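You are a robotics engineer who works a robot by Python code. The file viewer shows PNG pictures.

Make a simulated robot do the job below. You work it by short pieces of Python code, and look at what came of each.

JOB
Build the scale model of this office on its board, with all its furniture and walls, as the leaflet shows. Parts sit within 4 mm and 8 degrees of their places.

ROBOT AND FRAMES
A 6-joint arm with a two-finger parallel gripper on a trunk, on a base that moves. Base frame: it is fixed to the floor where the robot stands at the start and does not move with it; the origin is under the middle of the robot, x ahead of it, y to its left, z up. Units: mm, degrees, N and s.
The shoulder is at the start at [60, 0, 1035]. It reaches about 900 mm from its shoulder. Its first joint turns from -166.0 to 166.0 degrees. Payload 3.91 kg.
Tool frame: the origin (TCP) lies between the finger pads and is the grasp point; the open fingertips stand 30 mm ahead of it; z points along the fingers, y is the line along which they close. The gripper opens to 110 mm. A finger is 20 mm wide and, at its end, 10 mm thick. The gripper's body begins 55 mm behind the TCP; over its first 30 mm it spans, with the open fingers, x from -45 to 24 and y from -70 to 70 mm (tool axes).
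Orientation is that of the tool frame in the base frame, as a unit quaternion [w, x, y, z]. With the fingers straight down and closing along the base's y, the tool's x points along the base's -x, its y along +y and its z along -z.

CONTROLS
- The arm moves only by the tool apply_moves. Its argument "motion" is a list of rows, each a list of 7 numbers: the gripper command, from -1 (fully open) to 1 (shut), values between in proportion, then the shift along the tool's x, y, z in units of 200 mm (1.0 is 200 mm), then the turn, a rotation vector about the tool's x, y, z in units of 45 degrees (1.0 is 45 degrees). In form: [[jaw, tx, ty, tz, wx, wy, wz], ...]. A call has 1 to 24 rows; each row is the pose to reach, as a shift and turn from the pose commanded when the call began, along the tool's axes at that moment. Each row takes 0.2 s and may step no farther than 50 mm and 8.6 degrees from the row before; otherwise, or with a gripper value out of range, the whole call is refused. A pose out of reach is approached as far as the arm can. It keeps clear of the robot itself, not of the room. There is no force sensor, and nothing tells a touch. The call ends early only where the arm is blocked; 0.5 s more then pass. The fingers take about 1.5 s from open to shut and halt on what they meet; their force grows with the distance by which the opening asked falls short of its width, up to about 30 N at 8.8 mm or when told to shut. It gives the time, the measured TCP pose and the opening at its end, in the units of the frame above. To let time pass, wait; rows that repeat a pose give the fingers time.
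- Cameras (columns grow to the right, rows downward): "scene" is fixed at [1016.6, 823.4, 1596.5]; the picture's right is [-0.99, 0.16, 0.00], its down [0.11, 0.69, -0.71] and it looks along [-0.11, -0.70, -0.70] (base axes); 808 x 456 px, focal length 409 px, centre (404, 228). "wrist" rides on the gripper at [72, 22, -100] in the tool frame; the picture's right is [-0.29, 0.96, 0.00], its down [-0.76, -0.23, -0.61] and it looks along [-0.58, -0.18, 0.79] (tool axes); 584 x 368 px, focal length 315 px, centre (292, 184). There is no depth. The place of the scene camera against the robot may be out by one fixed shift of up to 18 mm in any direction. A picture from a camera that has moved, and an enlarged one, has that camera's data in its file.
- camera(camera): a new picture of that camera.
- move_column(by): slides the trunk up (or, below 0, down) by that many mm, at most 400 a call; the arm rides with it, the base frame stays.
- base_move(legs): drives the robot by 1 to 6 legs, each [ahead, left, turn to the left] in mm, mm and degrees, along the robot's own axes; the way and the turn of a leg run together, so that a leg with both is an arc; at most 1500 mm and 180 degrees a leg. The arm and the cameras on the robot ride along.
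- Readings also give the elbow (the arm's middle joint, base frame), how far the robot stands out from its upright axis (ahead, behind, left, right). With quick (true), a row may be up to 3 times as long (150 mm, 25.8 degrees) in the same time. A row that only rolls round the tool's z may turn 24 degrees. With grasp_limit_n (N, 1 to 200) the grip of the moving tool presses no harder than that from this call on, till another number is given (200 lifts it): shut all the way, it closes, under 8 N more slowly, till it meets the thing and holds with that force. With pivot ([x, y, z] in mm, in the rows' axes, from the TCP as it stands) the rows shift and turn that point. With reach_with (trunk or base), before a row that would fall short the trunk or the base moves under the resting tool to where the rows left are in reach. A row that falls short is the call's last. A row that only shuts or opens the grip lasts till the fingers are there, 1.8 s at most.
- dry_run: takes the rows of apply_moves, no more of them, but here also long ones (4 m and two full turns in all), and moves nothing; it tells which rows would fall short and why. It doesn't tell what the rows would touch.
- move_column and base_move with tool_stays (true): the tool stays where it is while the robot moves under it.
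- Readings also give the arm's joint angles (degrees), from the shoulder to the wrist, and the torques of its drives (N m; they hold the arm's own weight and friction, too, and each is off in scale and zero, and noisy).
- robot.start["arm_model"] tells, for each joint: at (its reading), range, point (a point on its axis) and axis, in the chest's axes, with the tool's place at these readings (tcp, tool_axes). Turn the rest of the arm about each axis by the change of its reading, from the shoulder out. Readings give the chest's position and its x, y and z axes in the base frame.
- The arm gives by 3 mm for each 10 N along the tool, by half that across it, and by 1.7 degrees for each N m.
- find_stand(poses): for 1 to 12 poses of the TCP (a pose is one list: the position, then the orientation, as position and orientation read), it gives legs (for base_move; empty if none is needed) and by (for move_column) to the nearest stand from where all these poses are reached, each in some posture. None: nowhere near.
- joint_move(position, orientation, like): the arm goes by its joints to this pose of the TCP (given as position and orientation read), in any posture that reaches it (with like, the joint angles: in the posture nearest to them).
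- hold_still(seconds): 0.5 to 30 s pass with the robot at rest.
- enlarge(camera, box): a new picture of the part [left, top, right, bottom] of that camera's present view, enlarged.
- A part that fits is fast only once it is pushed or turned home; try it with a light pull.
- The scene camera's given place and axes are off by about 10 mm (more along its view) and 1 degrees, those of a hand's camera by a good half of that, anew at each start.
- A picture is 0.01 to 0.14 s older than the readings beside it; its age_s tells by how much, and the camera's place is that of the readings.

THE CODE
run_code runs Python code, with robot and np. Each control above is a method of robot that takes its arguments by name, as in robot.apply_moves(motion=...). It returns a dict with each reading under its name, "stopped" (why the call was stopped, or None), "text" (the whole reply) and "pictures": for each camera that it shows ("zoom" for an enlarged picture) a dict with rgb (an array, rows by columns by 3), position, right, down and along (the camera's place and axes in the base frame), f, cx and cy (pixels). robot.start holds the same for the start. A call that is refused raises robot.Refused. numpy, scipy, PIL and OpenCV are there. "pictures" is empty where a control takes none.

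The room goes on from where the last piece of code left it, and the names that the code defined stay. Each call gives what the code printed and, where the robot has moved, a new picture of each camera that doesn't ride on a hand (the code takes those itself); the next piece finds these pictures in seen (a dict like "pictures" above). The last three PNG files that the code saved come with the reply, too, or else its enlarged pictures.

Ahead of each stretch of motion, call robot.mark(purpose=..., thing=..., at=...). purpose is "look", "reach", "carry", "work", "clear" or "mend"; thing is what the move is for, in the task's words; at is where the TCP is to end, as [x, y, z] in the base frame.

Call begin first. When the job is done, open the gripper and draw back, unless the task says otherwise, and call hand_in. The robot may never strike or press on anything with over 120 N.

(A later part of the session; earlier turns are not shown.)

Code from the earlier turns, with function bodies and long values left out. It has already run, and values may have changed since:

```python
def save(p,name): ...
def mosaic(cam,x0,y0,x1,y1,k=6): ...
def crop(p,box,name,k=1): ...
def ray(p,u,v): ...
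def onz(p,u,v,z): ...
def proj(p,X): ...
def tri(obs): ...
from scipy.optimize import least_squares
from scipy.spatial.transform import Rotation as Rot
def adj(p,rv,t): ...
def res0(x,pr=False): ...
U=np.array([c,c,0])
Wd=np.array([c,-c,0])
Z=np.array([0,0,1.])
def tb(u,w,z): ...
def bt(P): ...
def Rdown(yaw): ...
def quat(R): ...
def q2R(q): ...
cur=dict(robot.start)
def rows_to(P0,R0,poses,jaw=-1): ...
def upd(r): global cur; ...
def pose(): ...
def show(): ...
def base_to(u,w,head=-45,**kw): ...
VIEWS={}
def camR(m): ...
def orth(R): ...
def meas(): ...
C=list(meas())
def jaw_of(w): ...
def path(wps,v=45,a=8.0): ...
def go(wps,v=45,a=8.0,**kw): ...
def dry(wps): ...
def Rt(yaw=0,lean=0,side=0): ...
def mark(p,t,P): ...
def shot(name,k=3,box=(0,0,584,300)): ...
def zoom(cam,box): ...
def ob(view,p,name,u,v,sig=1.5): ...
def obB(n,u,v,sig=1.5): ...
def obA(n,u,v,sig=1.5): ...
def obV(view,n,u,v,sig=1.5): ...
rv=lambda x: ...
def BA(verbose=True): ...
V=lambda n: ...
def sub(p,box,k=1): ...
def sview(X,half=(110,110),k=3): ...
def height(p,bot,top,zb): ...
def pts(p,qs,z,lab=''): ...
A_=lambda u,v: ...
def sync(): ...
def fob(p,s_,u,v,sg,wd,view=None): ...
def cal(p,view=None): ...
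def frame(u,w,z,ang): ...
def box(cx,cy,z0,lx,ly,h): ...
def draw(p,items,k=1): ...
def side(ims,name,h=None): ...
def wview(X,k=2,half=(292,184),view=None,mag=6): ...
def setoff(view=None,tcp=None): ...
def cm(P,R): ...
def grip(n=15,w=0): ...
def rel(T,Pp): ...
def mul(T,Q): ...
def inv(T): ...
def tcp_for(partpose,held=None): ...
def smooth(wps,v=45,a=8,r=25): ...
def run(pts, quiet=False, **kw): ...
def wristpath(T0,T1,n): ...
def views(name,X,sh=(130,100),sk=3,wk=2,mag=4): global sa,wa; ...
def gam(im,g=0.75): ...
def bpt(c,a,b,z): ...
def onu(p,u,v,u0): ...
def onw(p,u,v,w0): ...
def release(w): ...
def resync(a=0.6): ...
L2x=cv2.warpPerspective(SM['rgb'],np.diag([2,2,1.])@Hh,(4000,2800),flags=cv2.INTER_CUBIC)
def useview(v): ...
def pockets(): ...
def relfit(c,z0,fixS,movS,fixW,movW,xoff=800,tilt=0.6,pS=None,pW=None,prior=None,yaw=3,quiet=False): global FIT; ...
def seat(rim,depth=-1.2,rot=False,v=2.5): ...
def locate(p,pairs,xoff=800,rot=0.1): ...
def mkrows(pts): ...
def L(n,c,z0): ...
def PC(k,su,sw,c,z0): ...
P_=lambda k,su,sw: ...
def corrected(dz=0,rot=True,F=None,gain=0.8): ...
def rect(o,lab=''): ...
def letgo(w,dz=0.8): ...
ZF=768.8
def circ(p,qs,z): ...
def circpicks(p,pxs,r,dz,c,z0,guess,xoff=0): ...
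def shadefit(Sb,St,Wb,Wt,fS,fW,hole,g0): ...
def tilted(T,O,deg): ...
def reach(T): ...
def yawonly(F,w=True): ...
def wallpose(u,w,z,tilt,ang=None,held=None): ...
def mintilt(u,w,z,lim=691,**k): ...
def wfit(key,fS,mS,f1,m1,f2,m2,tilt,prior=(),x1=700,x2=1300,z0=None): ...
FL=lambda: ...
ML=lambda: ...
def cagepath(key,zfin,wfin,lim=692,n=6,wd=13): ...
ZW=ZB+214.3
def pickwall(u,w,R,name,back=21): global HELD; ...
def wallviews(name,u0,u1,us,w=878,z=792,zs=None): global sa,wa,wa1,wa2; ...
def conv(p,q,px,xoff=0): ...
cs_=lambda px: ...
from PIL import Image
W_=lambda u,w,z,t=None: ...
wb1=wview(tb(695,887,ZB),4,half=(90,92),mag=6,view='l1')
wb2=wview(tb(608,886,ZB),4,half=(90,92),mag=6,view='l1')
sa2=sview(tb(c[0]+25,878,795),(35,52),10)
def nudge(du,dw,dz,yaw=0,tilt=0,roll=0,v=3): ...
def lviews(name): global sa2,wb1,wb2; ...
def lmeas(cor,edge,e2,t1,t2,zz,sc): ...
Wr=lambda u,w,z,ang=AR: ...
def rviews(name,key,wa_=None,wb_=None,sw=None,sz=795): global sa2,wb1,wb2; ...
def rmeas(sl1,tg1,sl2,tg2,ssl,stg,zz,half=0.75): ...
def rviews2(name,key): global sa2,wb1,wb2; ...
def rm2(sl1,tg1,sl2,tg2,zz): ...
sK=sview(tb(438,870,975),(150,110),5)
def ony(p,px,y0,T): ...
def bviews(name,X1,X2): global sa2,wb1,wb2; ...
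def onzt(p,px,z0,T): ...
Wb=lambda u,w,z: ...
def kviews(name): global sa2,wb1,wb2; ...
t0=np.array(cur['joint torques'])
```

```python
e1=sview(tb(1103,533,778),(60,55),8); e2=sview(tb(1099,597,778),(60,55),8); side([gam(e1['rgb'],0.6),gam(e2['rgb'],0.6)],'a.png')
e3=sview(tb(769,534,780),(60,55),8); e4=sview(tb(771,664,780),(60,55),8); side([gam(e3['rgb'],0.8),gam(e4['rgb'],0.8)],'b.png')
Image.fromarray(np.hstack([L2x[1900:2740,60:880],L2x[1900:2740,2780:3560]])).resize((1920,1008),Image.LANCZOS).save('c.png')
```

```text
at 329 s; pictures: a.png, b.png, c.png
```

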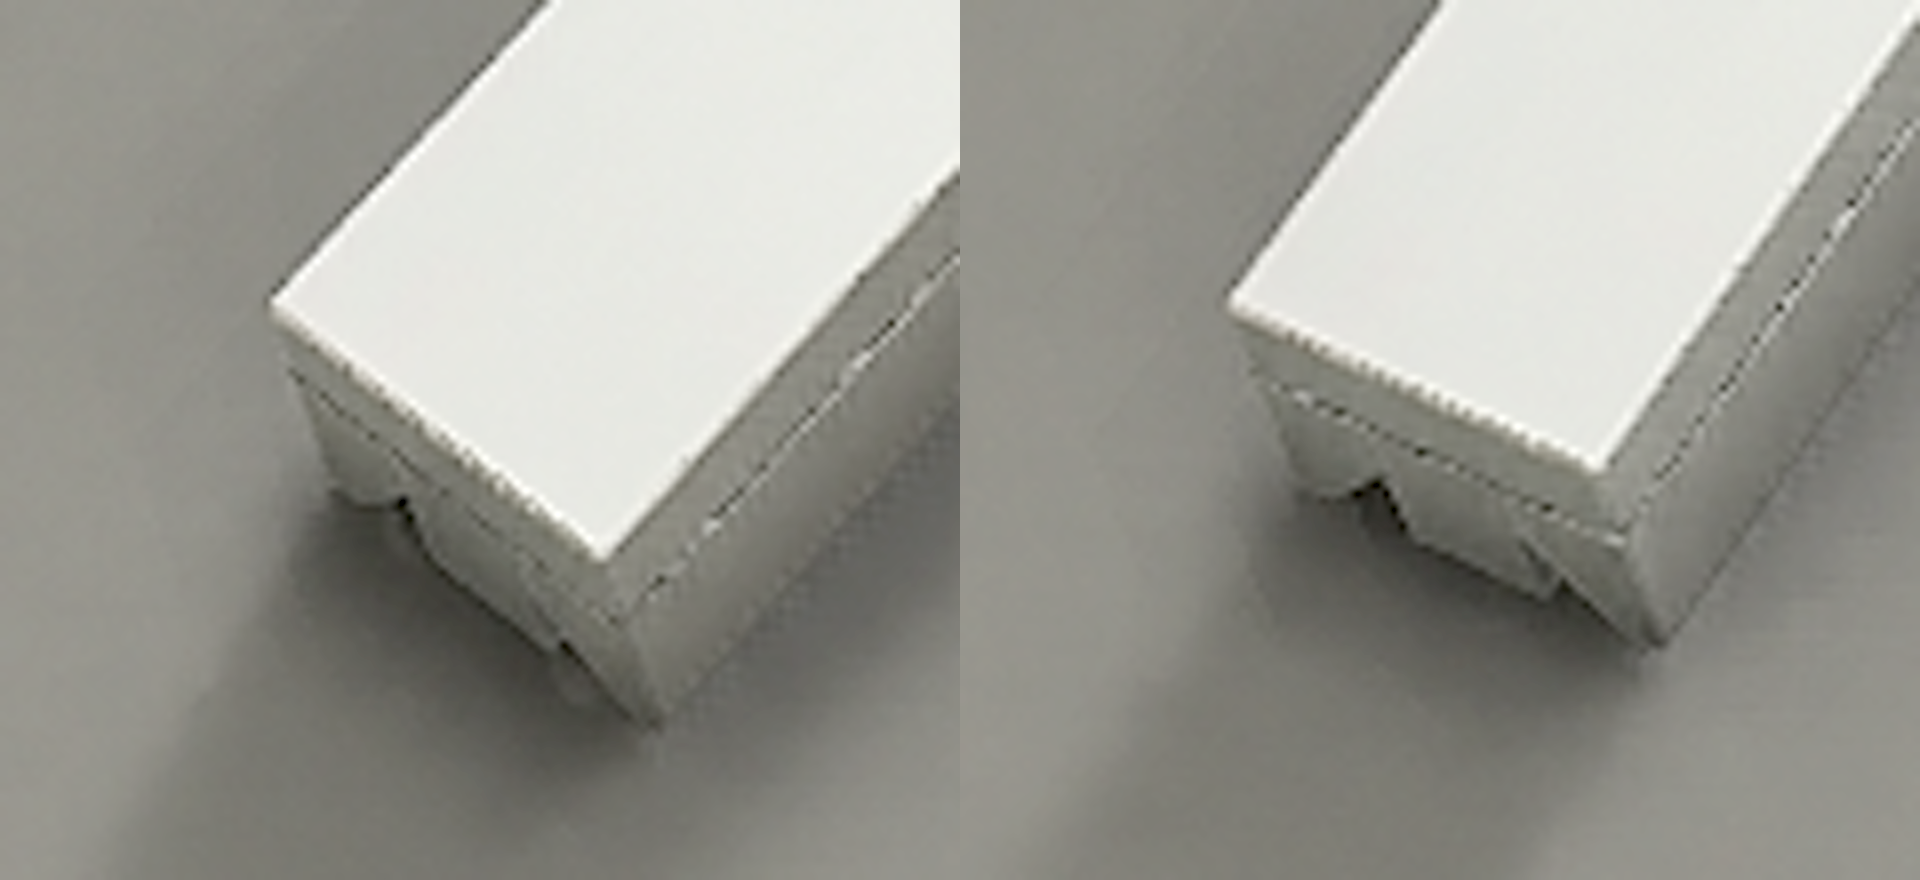

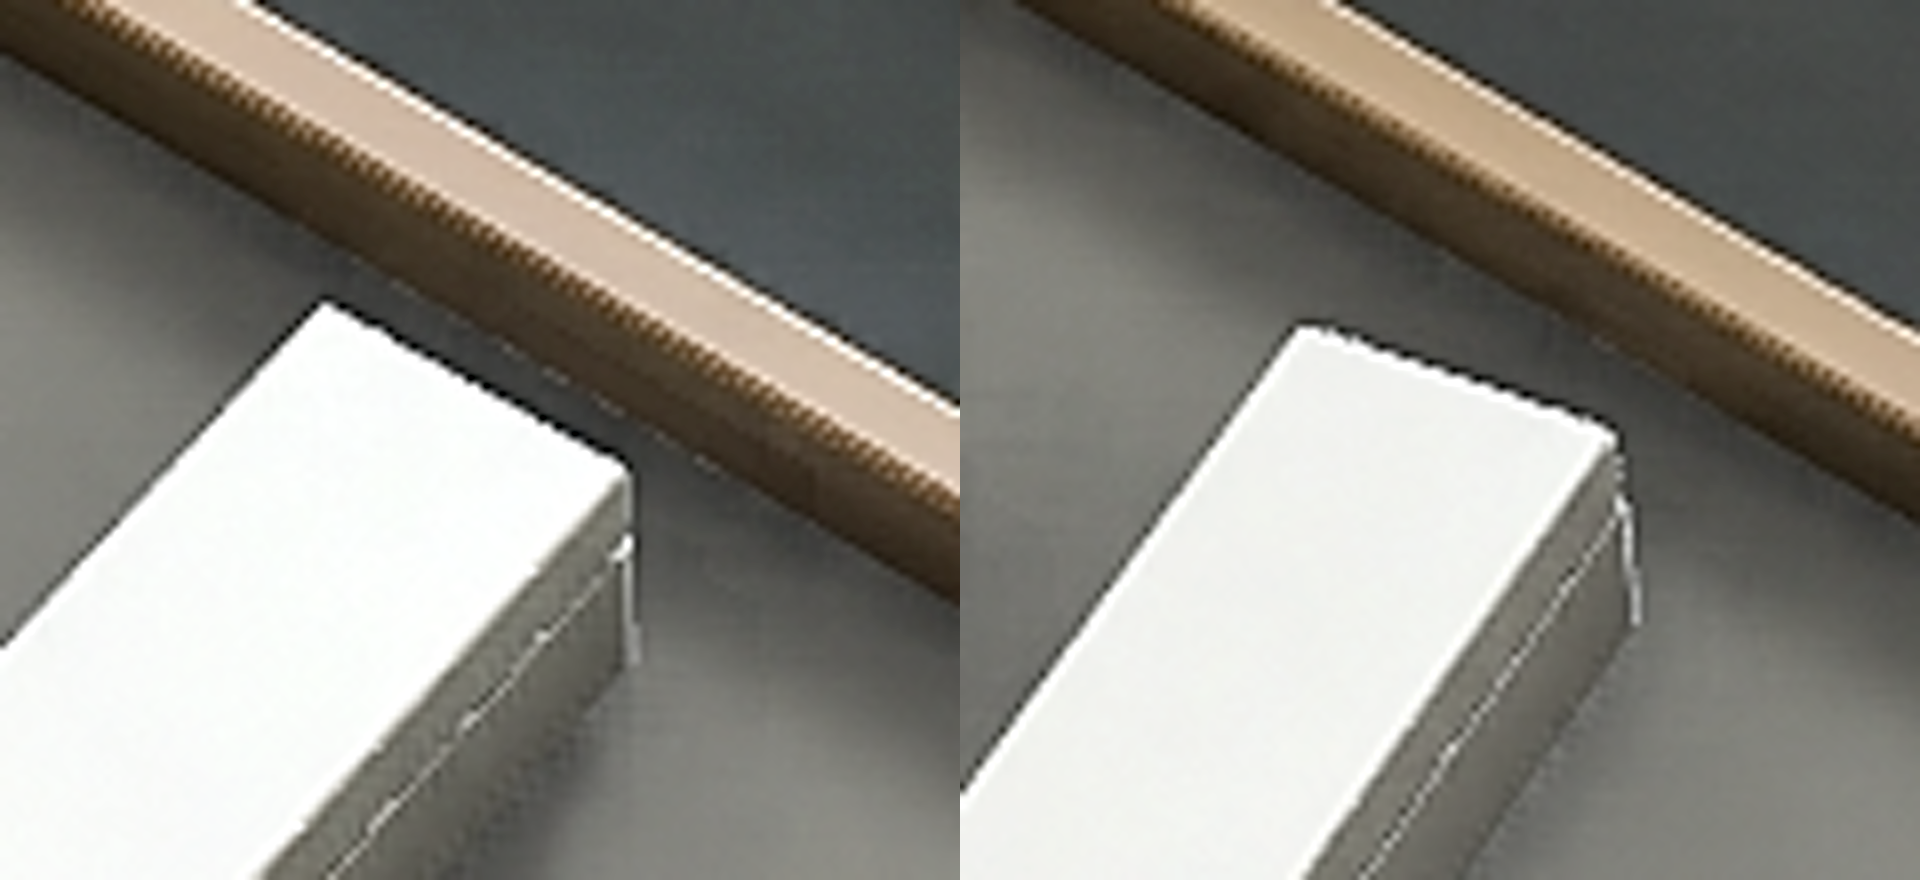

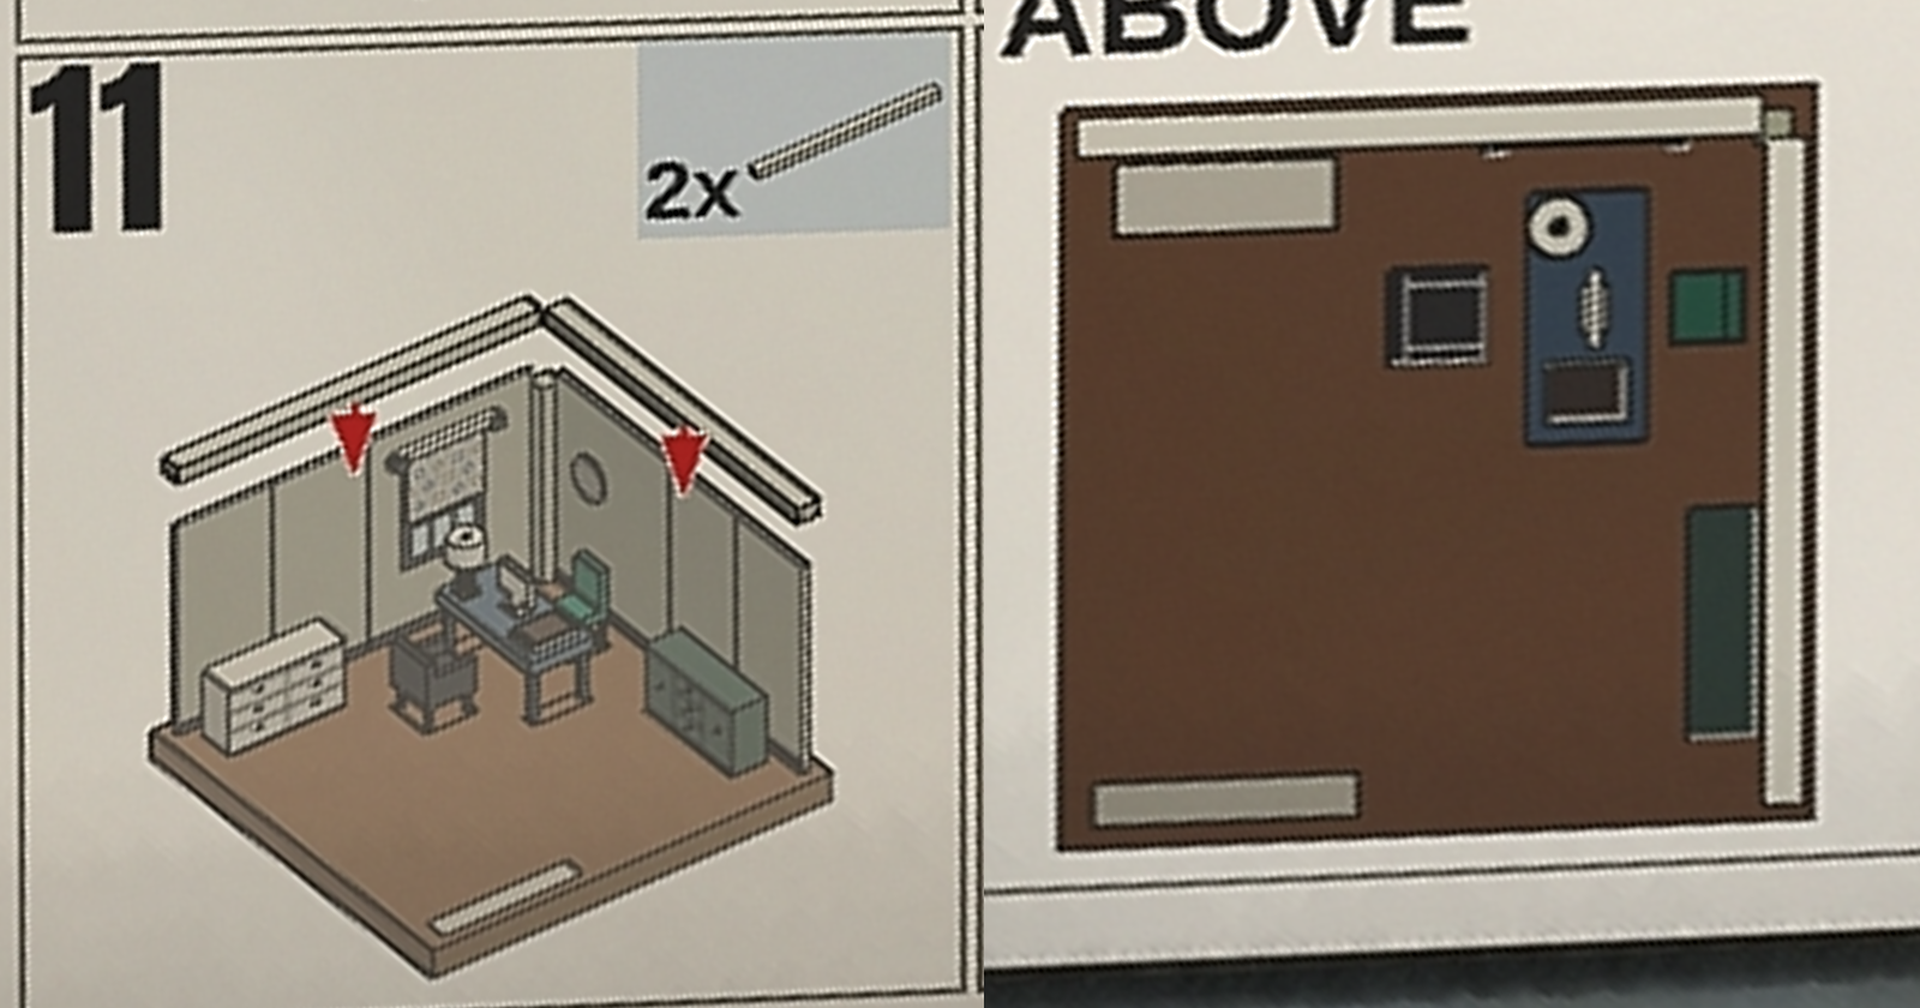

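```python
q=cal(VIEWS['v3'],'v3'); uv=proj(q,[tb(767,534,778),tb(770,664,778)]); print(uv)
c1_=sub(q,[uv[0][0]-90,max(0,uv[0][1]-80),uv[0][0]+90,max(0,uv[0][1]-80)+160],5); c2_=sub(q,[uv[1][0]-90,max(0,uv[1][1]-80),uv[1][0]+90,max(0,uv[1][1]-80)+160],5)
side([gam(c1_['rgb'],0.8),gam(c2_['rgb'],0.8)],'a.png')
print(height(e1,(660,728),(605,558),ZF), height(e2,(1662-960,648),(1603-960,473),ZF), height(e3,(640,668),(630,470),ZF))
ZC=783.2
o1=np.vstack([pts(e1,[(268,302),(605,558)],ZC,'c1 +u'),pts(e3,[(326,300),(630,470)],ZC,'c1 -u')])
o2=np.vstack([pts(e2,[(1226-960,302),(1603-960,473)],ZC,'c2 +u'),pts(e4,[(1302-960,323),(1620-960,436)],ZC,'c2 -u')])
for o in (o1,o2):
    d=(o[0]+o[1]-o[2]-o[3])/2; print(o.mean(0),np.linalg.norm(d),np.degrees(np.arctan2(d[1],d[0])),np.linalg.norm(o[0]-o[1]),np.linalg.norm(o[2]-o[3]))
ue=1105.5
print([bt(onu(e1,x,y,o1[:2,0].mean())).round(1).tolist() for x,y in [(268,302),(605,558),(625,622),(660,728),(645,722),(562,645),(520,555),(550,655),(430,565),(403,500),(385,440),(355,505),(335,495)]])
```

```text
[[667.6 208.4]
 [227.7 347.4]]
(array([1105.2,  522.2,  768.8]), array([1104.9,  522.1,  784.3])) (array([1097.9,  586.8,  768.8]), array([1097.5,  586.6,  784.1])) (array([768.9, 523.8, 768.8]), array([769.2, 524.2, 785.2]))
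c1 +u [[1105.0, 542.6, 783.2], [1104.7, 522.6, 783.2]]
c1 -u [[767.8, 545.0, 783.2], [767.8, 525.1, 783.2]]
c2 +u [[1101.3, 606.8, 783.2], [1097.2, 587.1, 783.2]]
c2 -u [[770.8, 673.9, 783.2], [767.1, 654.1, 783.2]]
[936.3 533.8 783.2] 337.0069334094126 -0.4187562964878875 19.921201154834364 19.822551391197432
[934.1 630.5 783.2] 337.0312689394163 -11.475490638297122 20.10654046839503 20.171104080960067
[[1104.8, 542.8, 782.6], [1104.8, 522.4, 783.8], [1104.8, 522.6, 777.5], [1104.8, 523.0, 767.2], [1104.8, 524.1, 766.4], [1104.8, 528.7, 767.9], [1104.8, 529.4, 775.5], [1104.8, 530.0, 765.3], [1104.8, 537.5, 764.7], [1104.8, 537.7, 770.5], [1104.8, 537.3, 776.6], [1104.8, 542.1, 764.8], [1104.8, 543.5, 764.0]]
at 329 s; pictures: a.png
```

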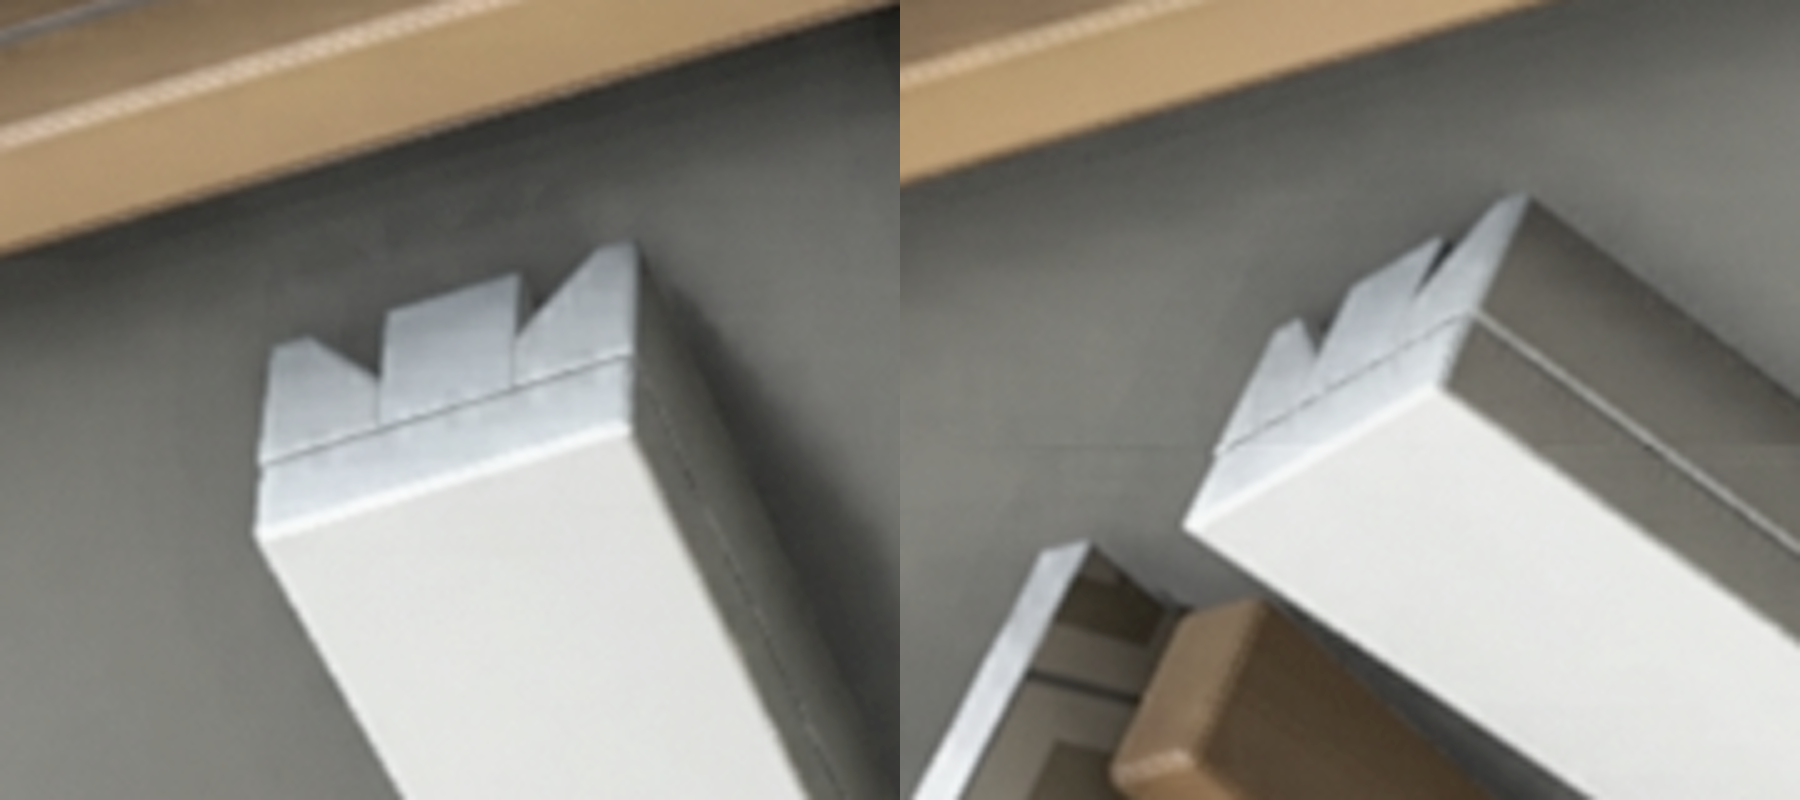

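```python
print(cur['joint angles'])
go([(C[0]+Z*6+tb(0,-10,0),C[1],104,6),(C[0]+Z*30+tb(10,-45,0),C[1],104,25)],quiet=True)
RK1=Rt(90.42,0); tipK=tb(936.6,533.5,772.0); Ph=tipK+Z*(30+30)
print(reach((Ph,RK1)))
mark('reach','cornice (back walls)',Ph)
go(smooth([(tb(720,660,990),Rt(48,3),60),(Ph+Z*30+tb(-10,5,0),RK1,40),(Ph,RK1,40,15)],r=30),v=42,a=8.3)
m=shot('k1',k=3,box=(0,0,584,300)); save(m,'a.png')
E1=sview(tb(692,880,1002),(40,40),8); E2=sview(tb(358,870,1000),(60,40),8); E3=sview(tb(349,532,1002),(40,40),8); side([E1['rgb'],E2['rgb']],'b.png'); save(E3,'c.png')
```

```text
[8.0, 75.6, 0.0, 17.9, 1.0, 78.9, -7.9]
557.0338425468356
t 334.7 TCP uwz [936.1 534.6 831.3] width 39.8 base uw [539.4  96.3] -44.6 chest [ 540.2   97.9 1146.9] q [-46.3, 70.1, 0.0, 65.5, 0.0, 44.4, -44.0] stopped None
  meas-cmd uwz [-0.1  0.9 -0.4] ang [0.02, 0.03, 0.1]
at 335 s; pictures: scene, a.png, b.png, c.png
```

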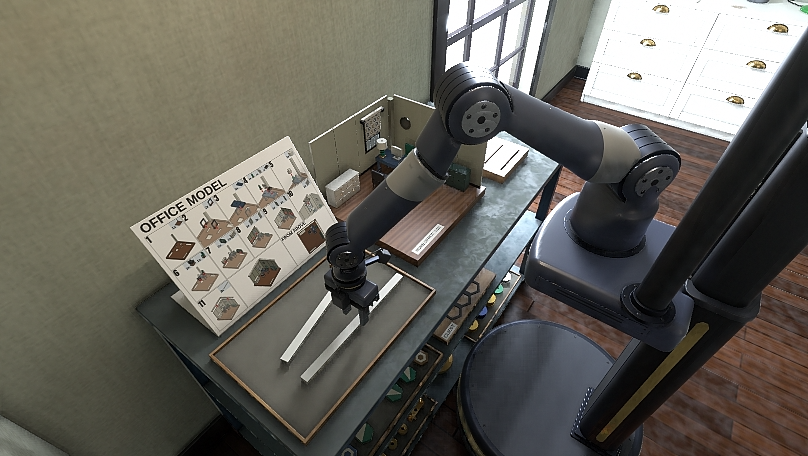

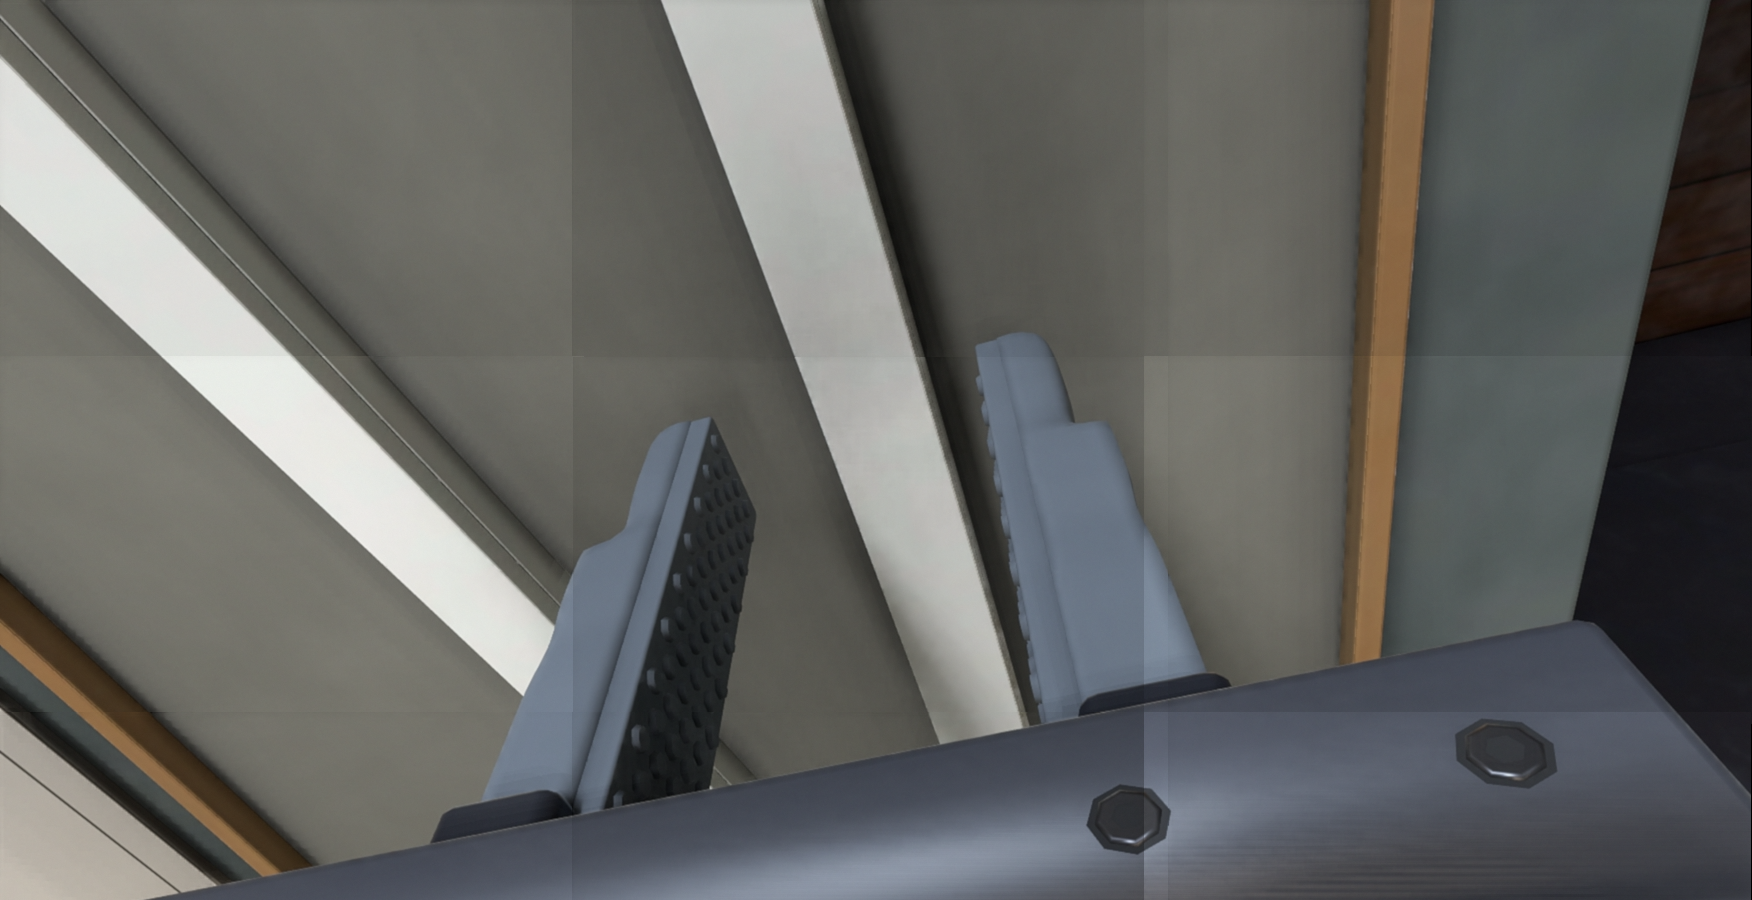

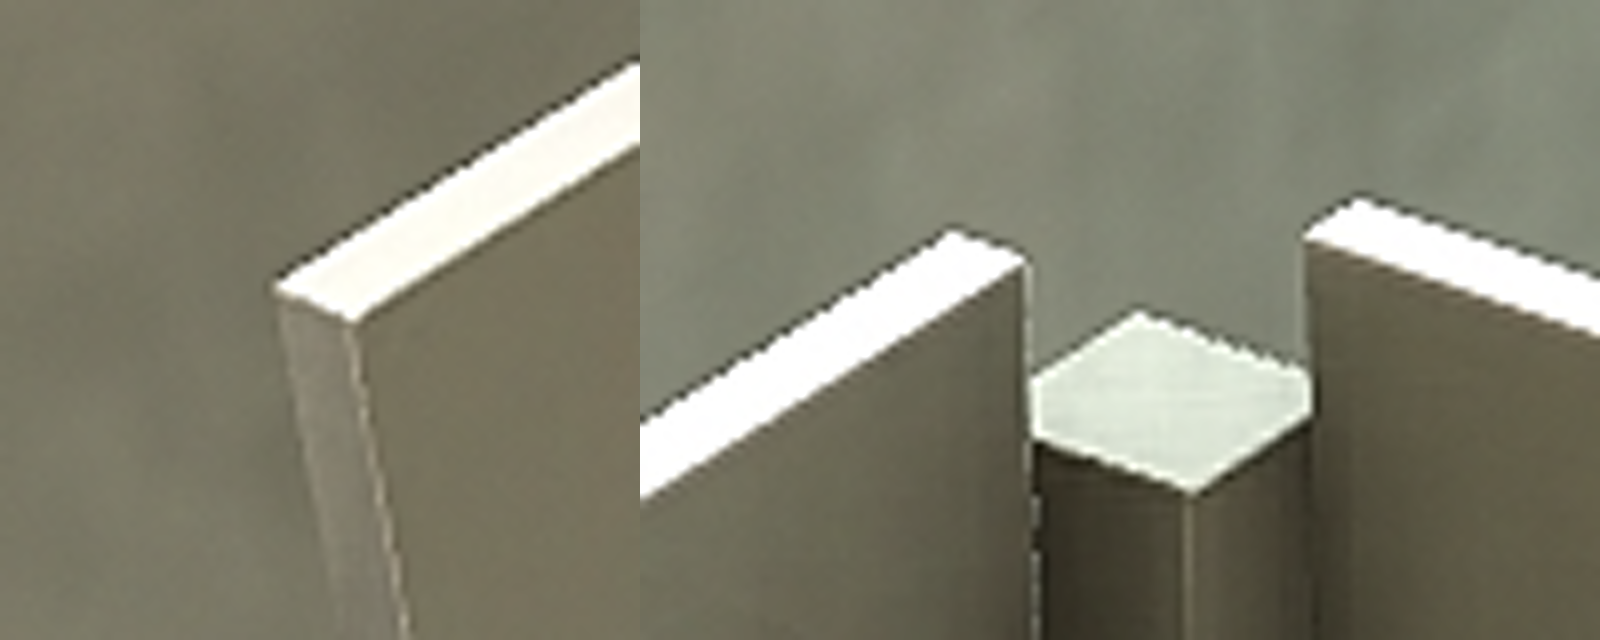

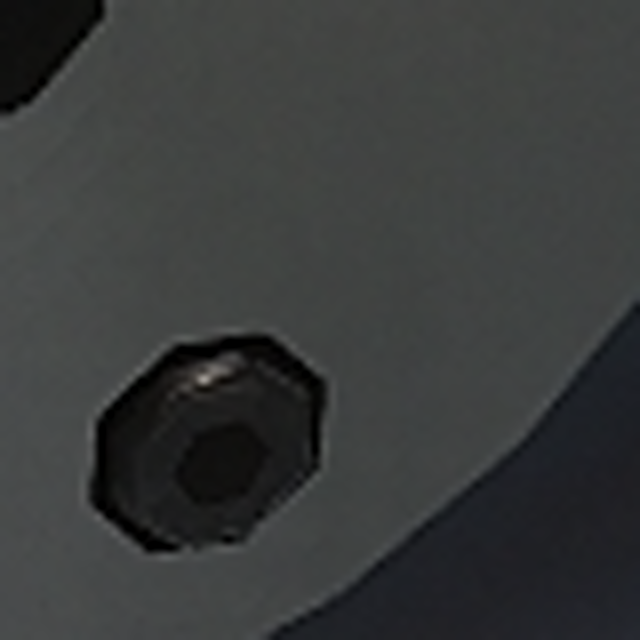

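```python
mc=cal(m)
pts(mc,[(662,0),(812,0),(940,745),(1022,728)],784.5,'cornice edges')
pts(E1,[(272,289),(351,325)],ZW,'+u end'); pts(E2,[(953-640,228),(1027-640,260)],ZW,'-u end'); pts(E2,[(1304-640,236),(1358-640,198)],ZW,'right wall far end')
for ZC in (784.0,784.8):
    o1=np.vstack([pts(e1,[(268,302),(605,558)],ZC,'c1 +u'),pts(e3,[(326,300),(630,470)],ZC,'c1 -u')]); print(o1.mean(0),o1[:2,0].mean()-o1[2:,0].mean())
q=cal(VIEWS['v3'],'v3')
for a_,b_ in (((326,300),(255,533)),((630,470),(631,428))): X,r_=tri([(e3,*a_),(c1_,*b_)]); print(bt(X),r_)
print([bt(onu(c1_,x,y,768.5)).round(1).tolist() for x,y in [(255,533),(631,428),(633,353),(636,243),(607,243),(513,348),(513,386),(517,274),(388,312),(381,424),(380,378),(308,338),(275,345)]])
```

```text
cornice edges [[874.0, 543.7, 784.5], [879.6, 524.3, 784.5], [1030.7, 543.1, 784.5], [1030.1, 523.7, 784.5]]
+u end [[693.4, 882.4, 1004.0], [693.5, 876.3, 1004.0]]
-u end [[360.4, 882.1, 1004.0], [361.3, 875.5, 1004.0]]
right wall far end [[348.3, 862.9, 1004.0], [342.1, 863.3, 1004.0]]
c1 +u [[1105.1, 542.1, 784.0], [1104.9, 522.2, 784.0]]
c1 -u [[768.3, 544.6, 784.0], [768.4, 524.8, 784.0]]
[936.7 533.4 784. ] 336.66109311067635
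c1 +u [[1105.3, 541.7, 784.8], [1105.1, 521.9, 784.8]]
c1 -u [[768.8, 544.2, 784.8], [768.9, 524.4, 784.8]]
[937.  533.  784.8] 336.3242536789031
[767.8 544.8 783.1] [0.21, 0.21]
[767.9 525.  783.2] [0.17, 0.17]
[[768.5, 545.1, 781.8], [768.5, 525.1, 782.1], [768.5, 525.2, 775.8], [768.5, 525.3, 766.2], [768.5, 526.9, 765.4], [768.5, 531.7, 772.3], [768.5, 531.6, 775.6], [768.5, 531.8, 765.8], [768.5, 538.9, 765.8], [768.5, 538.7, 775.6], [768.5, 539.0, 771.5], [768.5, 543.4, 766.0], [768.5, 545.2, 765.7]]
at 335 s; pictures: none, as the robot has not moved
```

```python
Pg=tb(936.6,532.9,802.0); mark('reach','cornice (back walls)',Pg)
go([(Pg+Z*9,RK1,32,10),(Pg,RK1,32,4.5)])
grip(25); Tm=meas()
# part frame: middle of the cornice's underside
HELD=rel((Pg+(Tm[0]-Pg)*0.7,orth(RK1+Tm[1])),frame(936.6,533.4,ZF,-0.35))
print(bt(mul(Tm,HELD)[0]))
Wc=lambda u,w,z,t,ang=0.2: wallpose(u,w,z,t,ang)
for z_ in (1030,1015,1007,994): print(z_,mintilt(527.3,879,z_,691,ang=0.2))
Tfin=Wc(527.3,879,1008,mintilt(527.3,879,1008,690.5,ang=0.2))
mark('carry','cornice (back walls)',Tfin[0])
go([(C[0]+Z*8,C[1],None,4),(C[0]+Z*40,C[1],None,16)])
e1b=sview(tb(1103,533,818),(60,55),6); e3b=sview(tb(769,534,820),(60,55),6); side([gam(e1b['rgb'],0.7),gam(e3b['rgb'],0.7)],'a.png')
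```

```text
t 336.1 TCP uwz [936.8 533.  800.5] width 32.2 base uw [539.4  96.3] -44.6 chest [ 540.2   98.  1146.9] q [-46.4, 73.9, 0.0, 63.7, 0.0, 42.4, -43.9] stopped None
  meas-cmd uwz [ 0.4  0.3 -1.1] ang [0.13, -0.1, 0.11]
width 19.4 None
[936.8 533.4 768.4]
1030 9.75
1015 9.200000000000001
1007 8.9
994 8.5
t 338.4 TCP uwz [937.6 533.7 843.7] width 19.4 base uw [539.4  96.3] -44.6 chest [ 540.2   98.  1146.9] q [-46.3, 68.7, 0.0, 65.8, -0.1, 45.7, -44.0] stopped None
  meas-cmd uwz [0.8 0.8 0.6] ang [0.21, -0.27, 0.14]
at 338 s; pictures: scene, a.png
```

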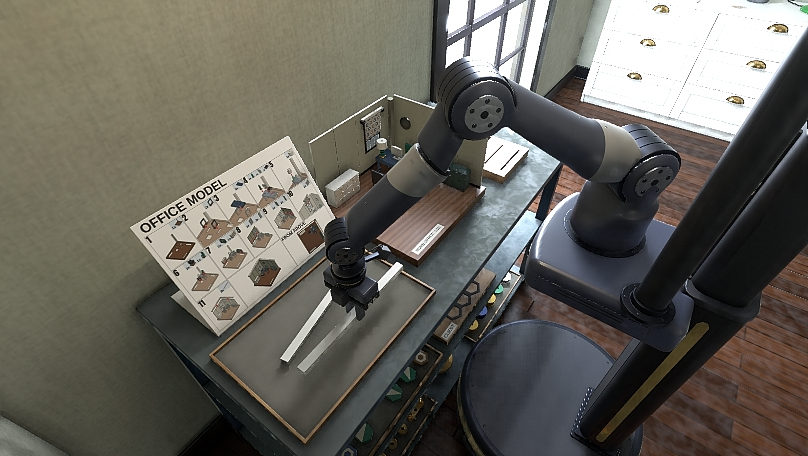

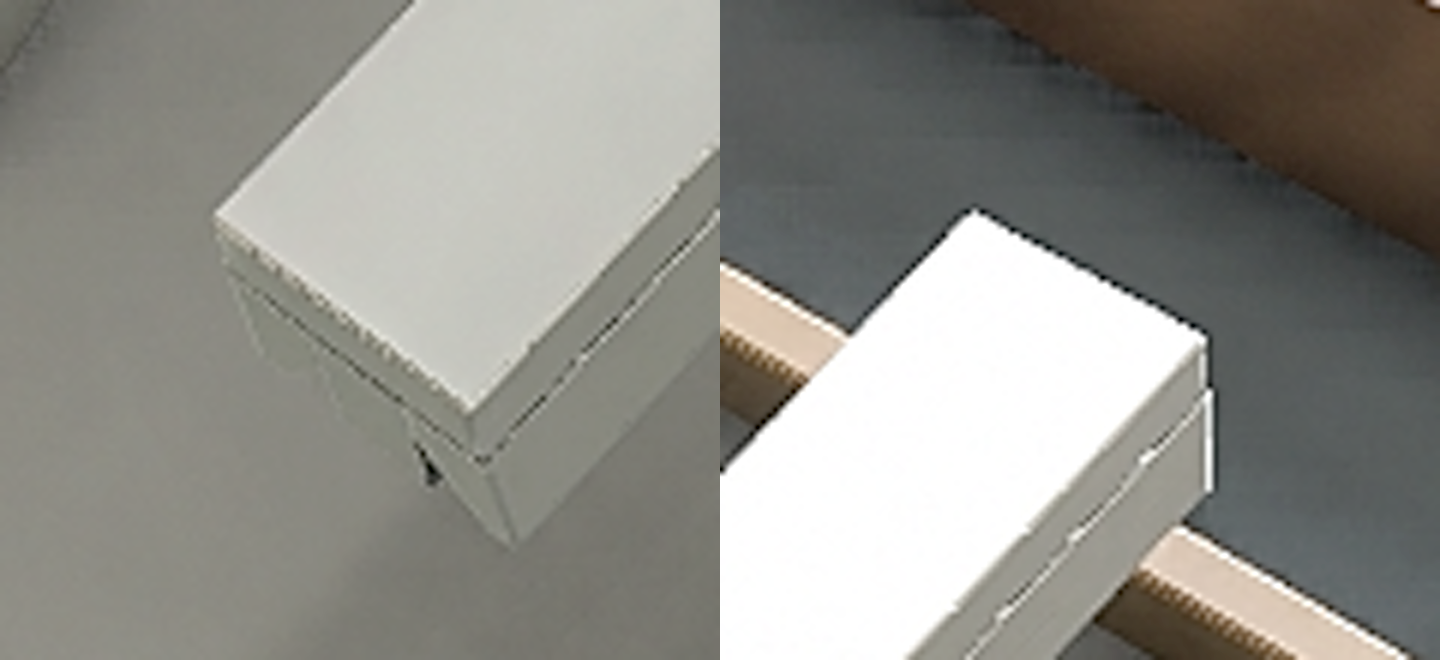

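```python
mt=lambda z_,w_=879: mintilt(527.3,w_,z_,690.5,ang=0.2)
wps=[Wc(640,590,985,2),Wc(540,770,1030,7),Wc(528,874,1020,mt(1020))+(None,28),Wc(527.3,879,1008.5,mt(1008.5))+(None,5)]
print([round(reach(w_[:2])) for w_ in wps])
go(smooth(wps[:3],r=30)+wps[3:],v=38)
def cviews(name,X1,X2,Xw):
    global wb1,wb2,sa1,sa2
    VIEWS[name]=dict(tcp=meas())
    sa1=sview(X1,(58,58),8); sa2=sview(X2,(58,58),8); side([gam(sa1['rgb'],0.8),gam(sa2['rgb'],0.8)],'a.png')
    wb1=shot(name+'w',k=3,box=(150,0,420,260)); wb1['view']=name; wb1=cal(wb1); save(dict(rgb=gam(wb1['rgb'],0.8)),'b.png'); print('pred',bt(mul(VIEWS[name]['tcp'],HELD)[0]))
cviews('k2',tb(692,878,1010),tb(362,876,1010),None)
```

```text
[442, 595, 685, 690]
t 343.8 TCP uwz [ 527.9  873.4 1040.3] width 19.4 base uw [539.4  96.3] -44.6 chest [ 537.7   98.4 1145.2] q [1.2, 75.6, 0.0, 13.1, 0.1, 81.9, -91.1] stopped None
  meas-cmd uwz [-0.2  0.3 -0.5] ang [-0.22, -0.02, 0.14]
pred [ 527.1  879.4 1008. ]
at 344 s; pictures: scene, a.png, b.png
```

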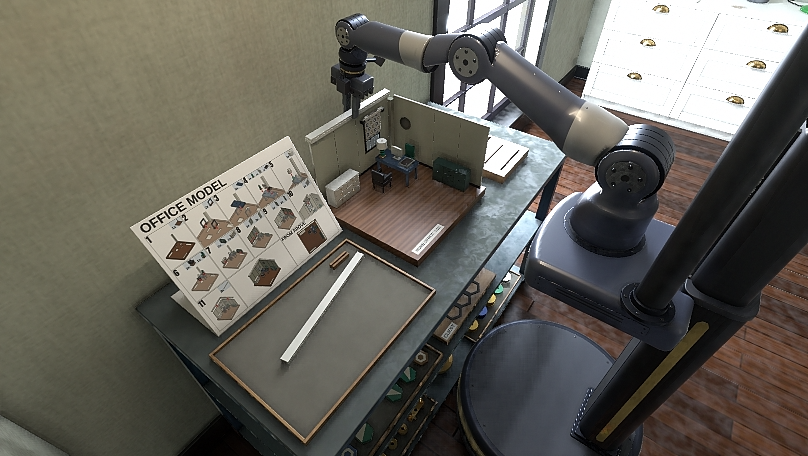

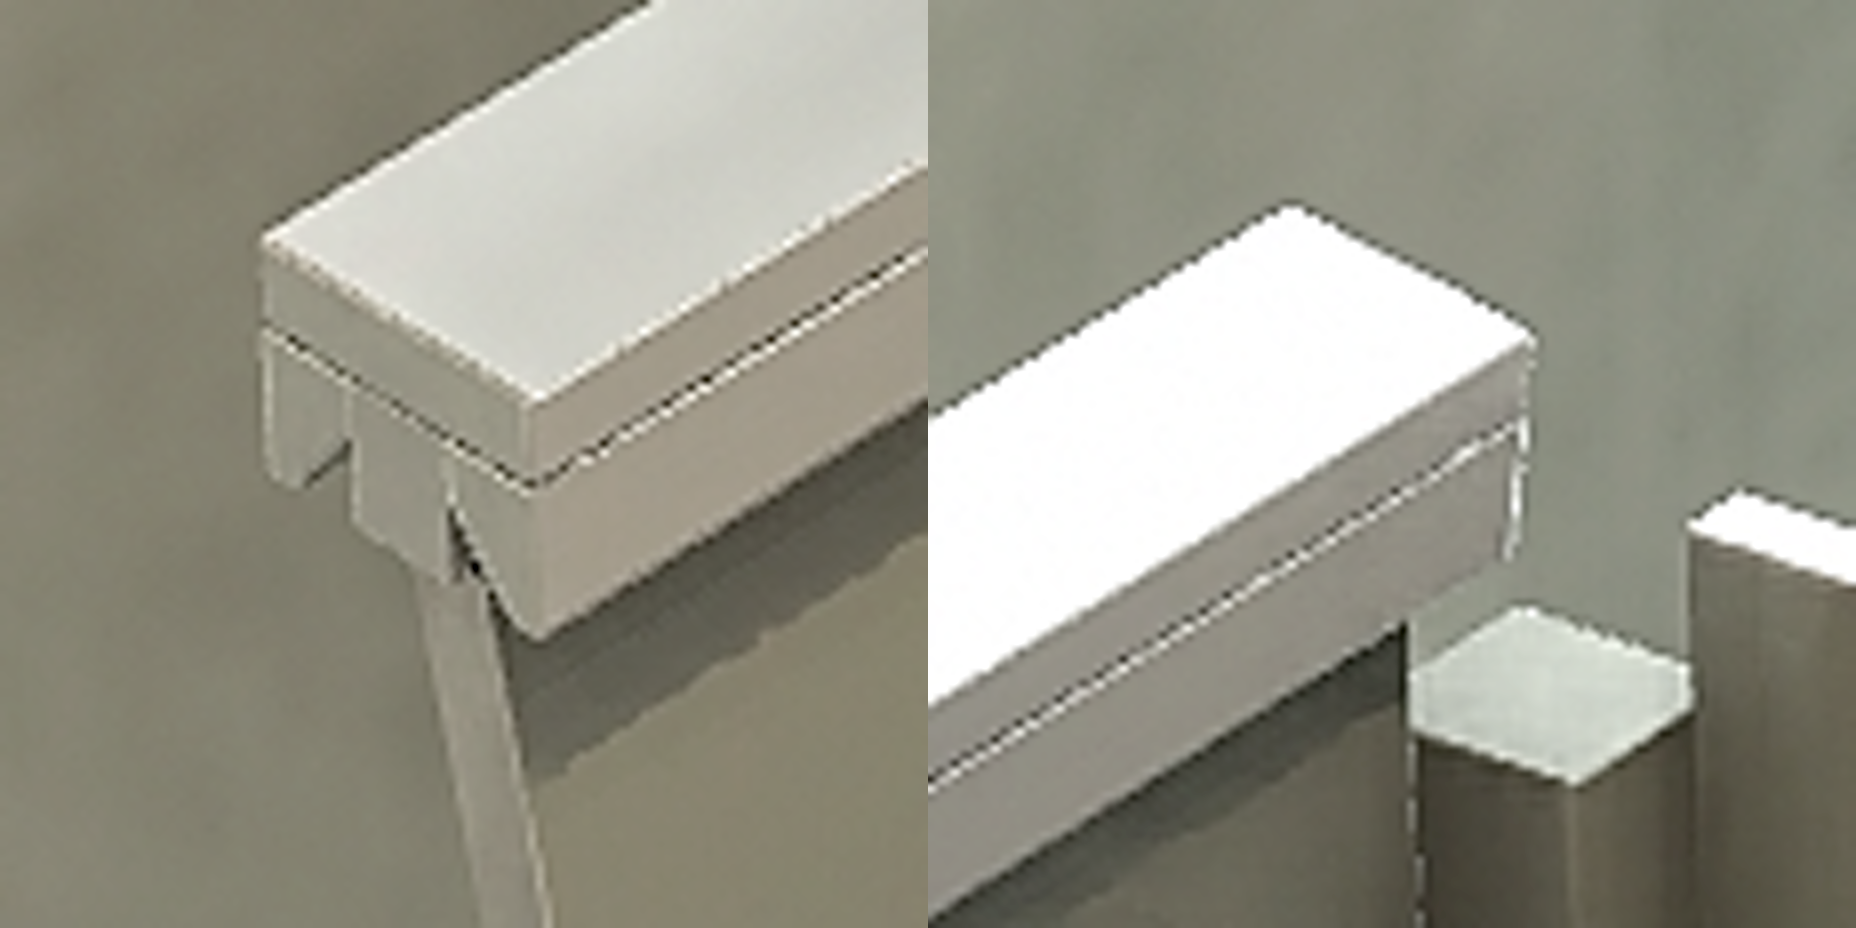

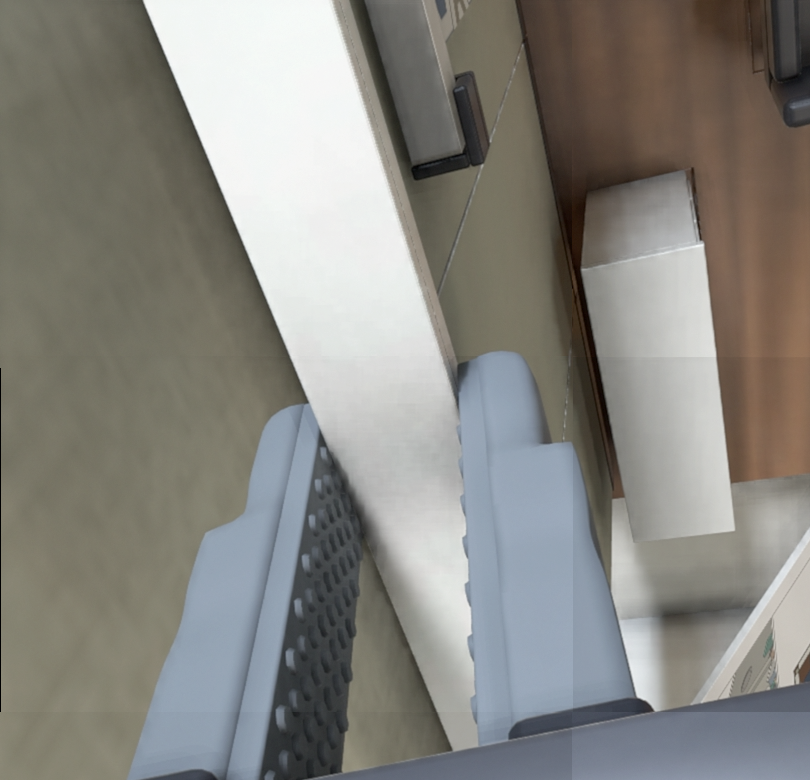

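```python
def cfit(pairs,zs,roll,ang,L=337.0,H=16.0):
    for z_ in zs:
        def f(x):
            P,R=frame(x[0],x[1],z_,ang+x[2]); R=Rot.from_rotvec(R[:,0]*np.radians(x[4])).as_matrix()@Rot.from_rotvec(R[:,1]*np.radians(x[3])).as_matrix()@R
            r=[(proj(p_,P+R@np.array([s_[0]*(L+x[5])/2,s_[1]*10,s_[2]*(H+x[6])]))-px)/4 for p_,s_,px in pairs]
            return np.concatenate(r+[[x[2]/0.5,x[3]/0.3,(x[4]-roll)/0.7,x[5]/0.8,x[6]/0.5]])
        s=least_squares(f,np.r_[bt(mul(C,HELD)[0])[:2],0,0,roll,0,0]); print('z',z_,'u,w,dyaw,pitch,roll,dL,dH',s.x.round(2).tolist(),'rms',np.sqrt(np.mean(s.fun**2)).round(2))
Rp=mul(meas(),HELD)[1]; print('roll',np.degrees(np.arctan2(Rp[2,1],Rp[2,2])),'pitch',np.degrees(np.arcsin(Rp[2,0])),'ang',np.degrees(np.arctan2(Rp[:,0]@Wd,Rp[:,0]@U)))
pr=[(sa1,(1,-1,1),(260,238)),(sa1,(1,1,1),(533,402)),(sa1,(1,1,0),(540,641)),(sa1,(1,-1,0),(268,478)),(sa2,(-1,-1,1),(1292-928,202)),(sa2,(-1,1,1),(1539-928,338)),(sa2,(-1,1,0),(1515-928,562))]
cfit(pr,(1006,1007,1008,1009),-9,0.2)
print('wall end edges',[bt(onz(sa1,x,y,z_)).round(1) for x,y,z_ in ((412,565,1003),(482,592,1003))])
pts(wb1,[(487,160),(413,180),(472,72)],979.5,'bracket: outer front, outer at wall, inner front'); pts(sK,[(415,771),(332,736),(497,724)],979.5,'scene')
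```

```text
roll -9.323425372463687 pitch 0.009294672277428065 ang 0.05254918749236134
z 1006 u,w,dyaw,pitch,roll,dL,dH [527.64, 878.85, -0.1, 0.04, -9.56, 0.18, 0.09] rms 0.57
z 1007 u,w,dyaw,pitch,roll,dL,dH [528.92, 877.57, -0.16, -0.01, -9.55, 0.07, 0.06] rms 0.55
z 1008 u,w,dyaw,pitch,roll,dL,dH [530.21, 876.3, -0.23, -0.07, -9.54, -0.05, 0.02] rms 0.55
z 1009 u,w,dyaw,pitch,roll,dL,dH [531.5, 875.02, -0.3, -0.13, -9.52, -0.16, -0.02] rms 0.57
wall end edges [array([ 693.5,  882.2, 1003. ]), array([ 693.2,  877.2, 1003. ])]
bracket: outer front, outer at wall, inner front [[498.3, 862.1, 979.5], [498.4, 874.5, 979.5], [485.3, 861.1, 979.5]]
scene [[496.8, 864.9, 979.5], [496.2, 875.9, 979.5], [485.2, 864.1, 979.5]]
at 344 s; pictures: none, as the robot has not moved
```

```python
Tm=VIEWS['k2']['tcp']
for z0 in (16,17,18,19): print(z0,[onzt(wb1,px,z0,Tm).tolist() for px in ((143,0),(303,405),(335,0),(455,380))])
print('HELD underside in tool',HELD[0], np.round(np.array(cur['joint torques']),2))
go([nudge(0.3,-0.5,0.8),nudge(1.6,-1.9,0.8,yaw=0.15)]); cviews('k3',tb(692,878,1010),tb(362,876,1010),None); print(np.round(np.array(cur['joint torques']),2))
```

```text
16 [[66.8, -8.6, 16.0], [16.8, -9.8, 16.0], [61.1, 10.8, 16.0], [14.6, 11.2, 16.0]]
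17 [[66.7, -8.9, 17.0], [16.3, -10.1, 17.0], [61.0, 10.7, 17.0], [14.0, 11.1, 17.0]]
18 [[66.7, -9.2, 18.0], [15.8, -10.4, 18.0], [60.9, 10.6, 18.0], [13.5, 11.0, 18.0]]
19 [[66.6, -9.5, 19.0], [15.3, -10.7, 19.0], [60.7, 10.5, 19.0], [13.0, 10.8, 19.0]]
HELD underside in tool [ 0.4 -0.3 32.2] [ -0.7 -21.8  -0.  -10.5  -0.2  -0.3   0.1]
t 344.5 TCP uwz [ 530.   872.3 1040.9] width 19.4 base uw [539.4  96.3] -44.6 chest [ 537.8   98.4 1145.2] q [1.1, 74.8, 0.0, 14.5, 0.1, 81.3, -91.0] stopped None
  meas-cmd uwz [-0.   0.1 -0.1] ang [-0.27, -0.04, 0.31]
pred [ 528.9  877.3 1009.2]
[ -0.6 -20.9   0.  -11.2  -0.2  -0.2   0.1]
at 345 s; pictures: scene, a.png, b.png
```

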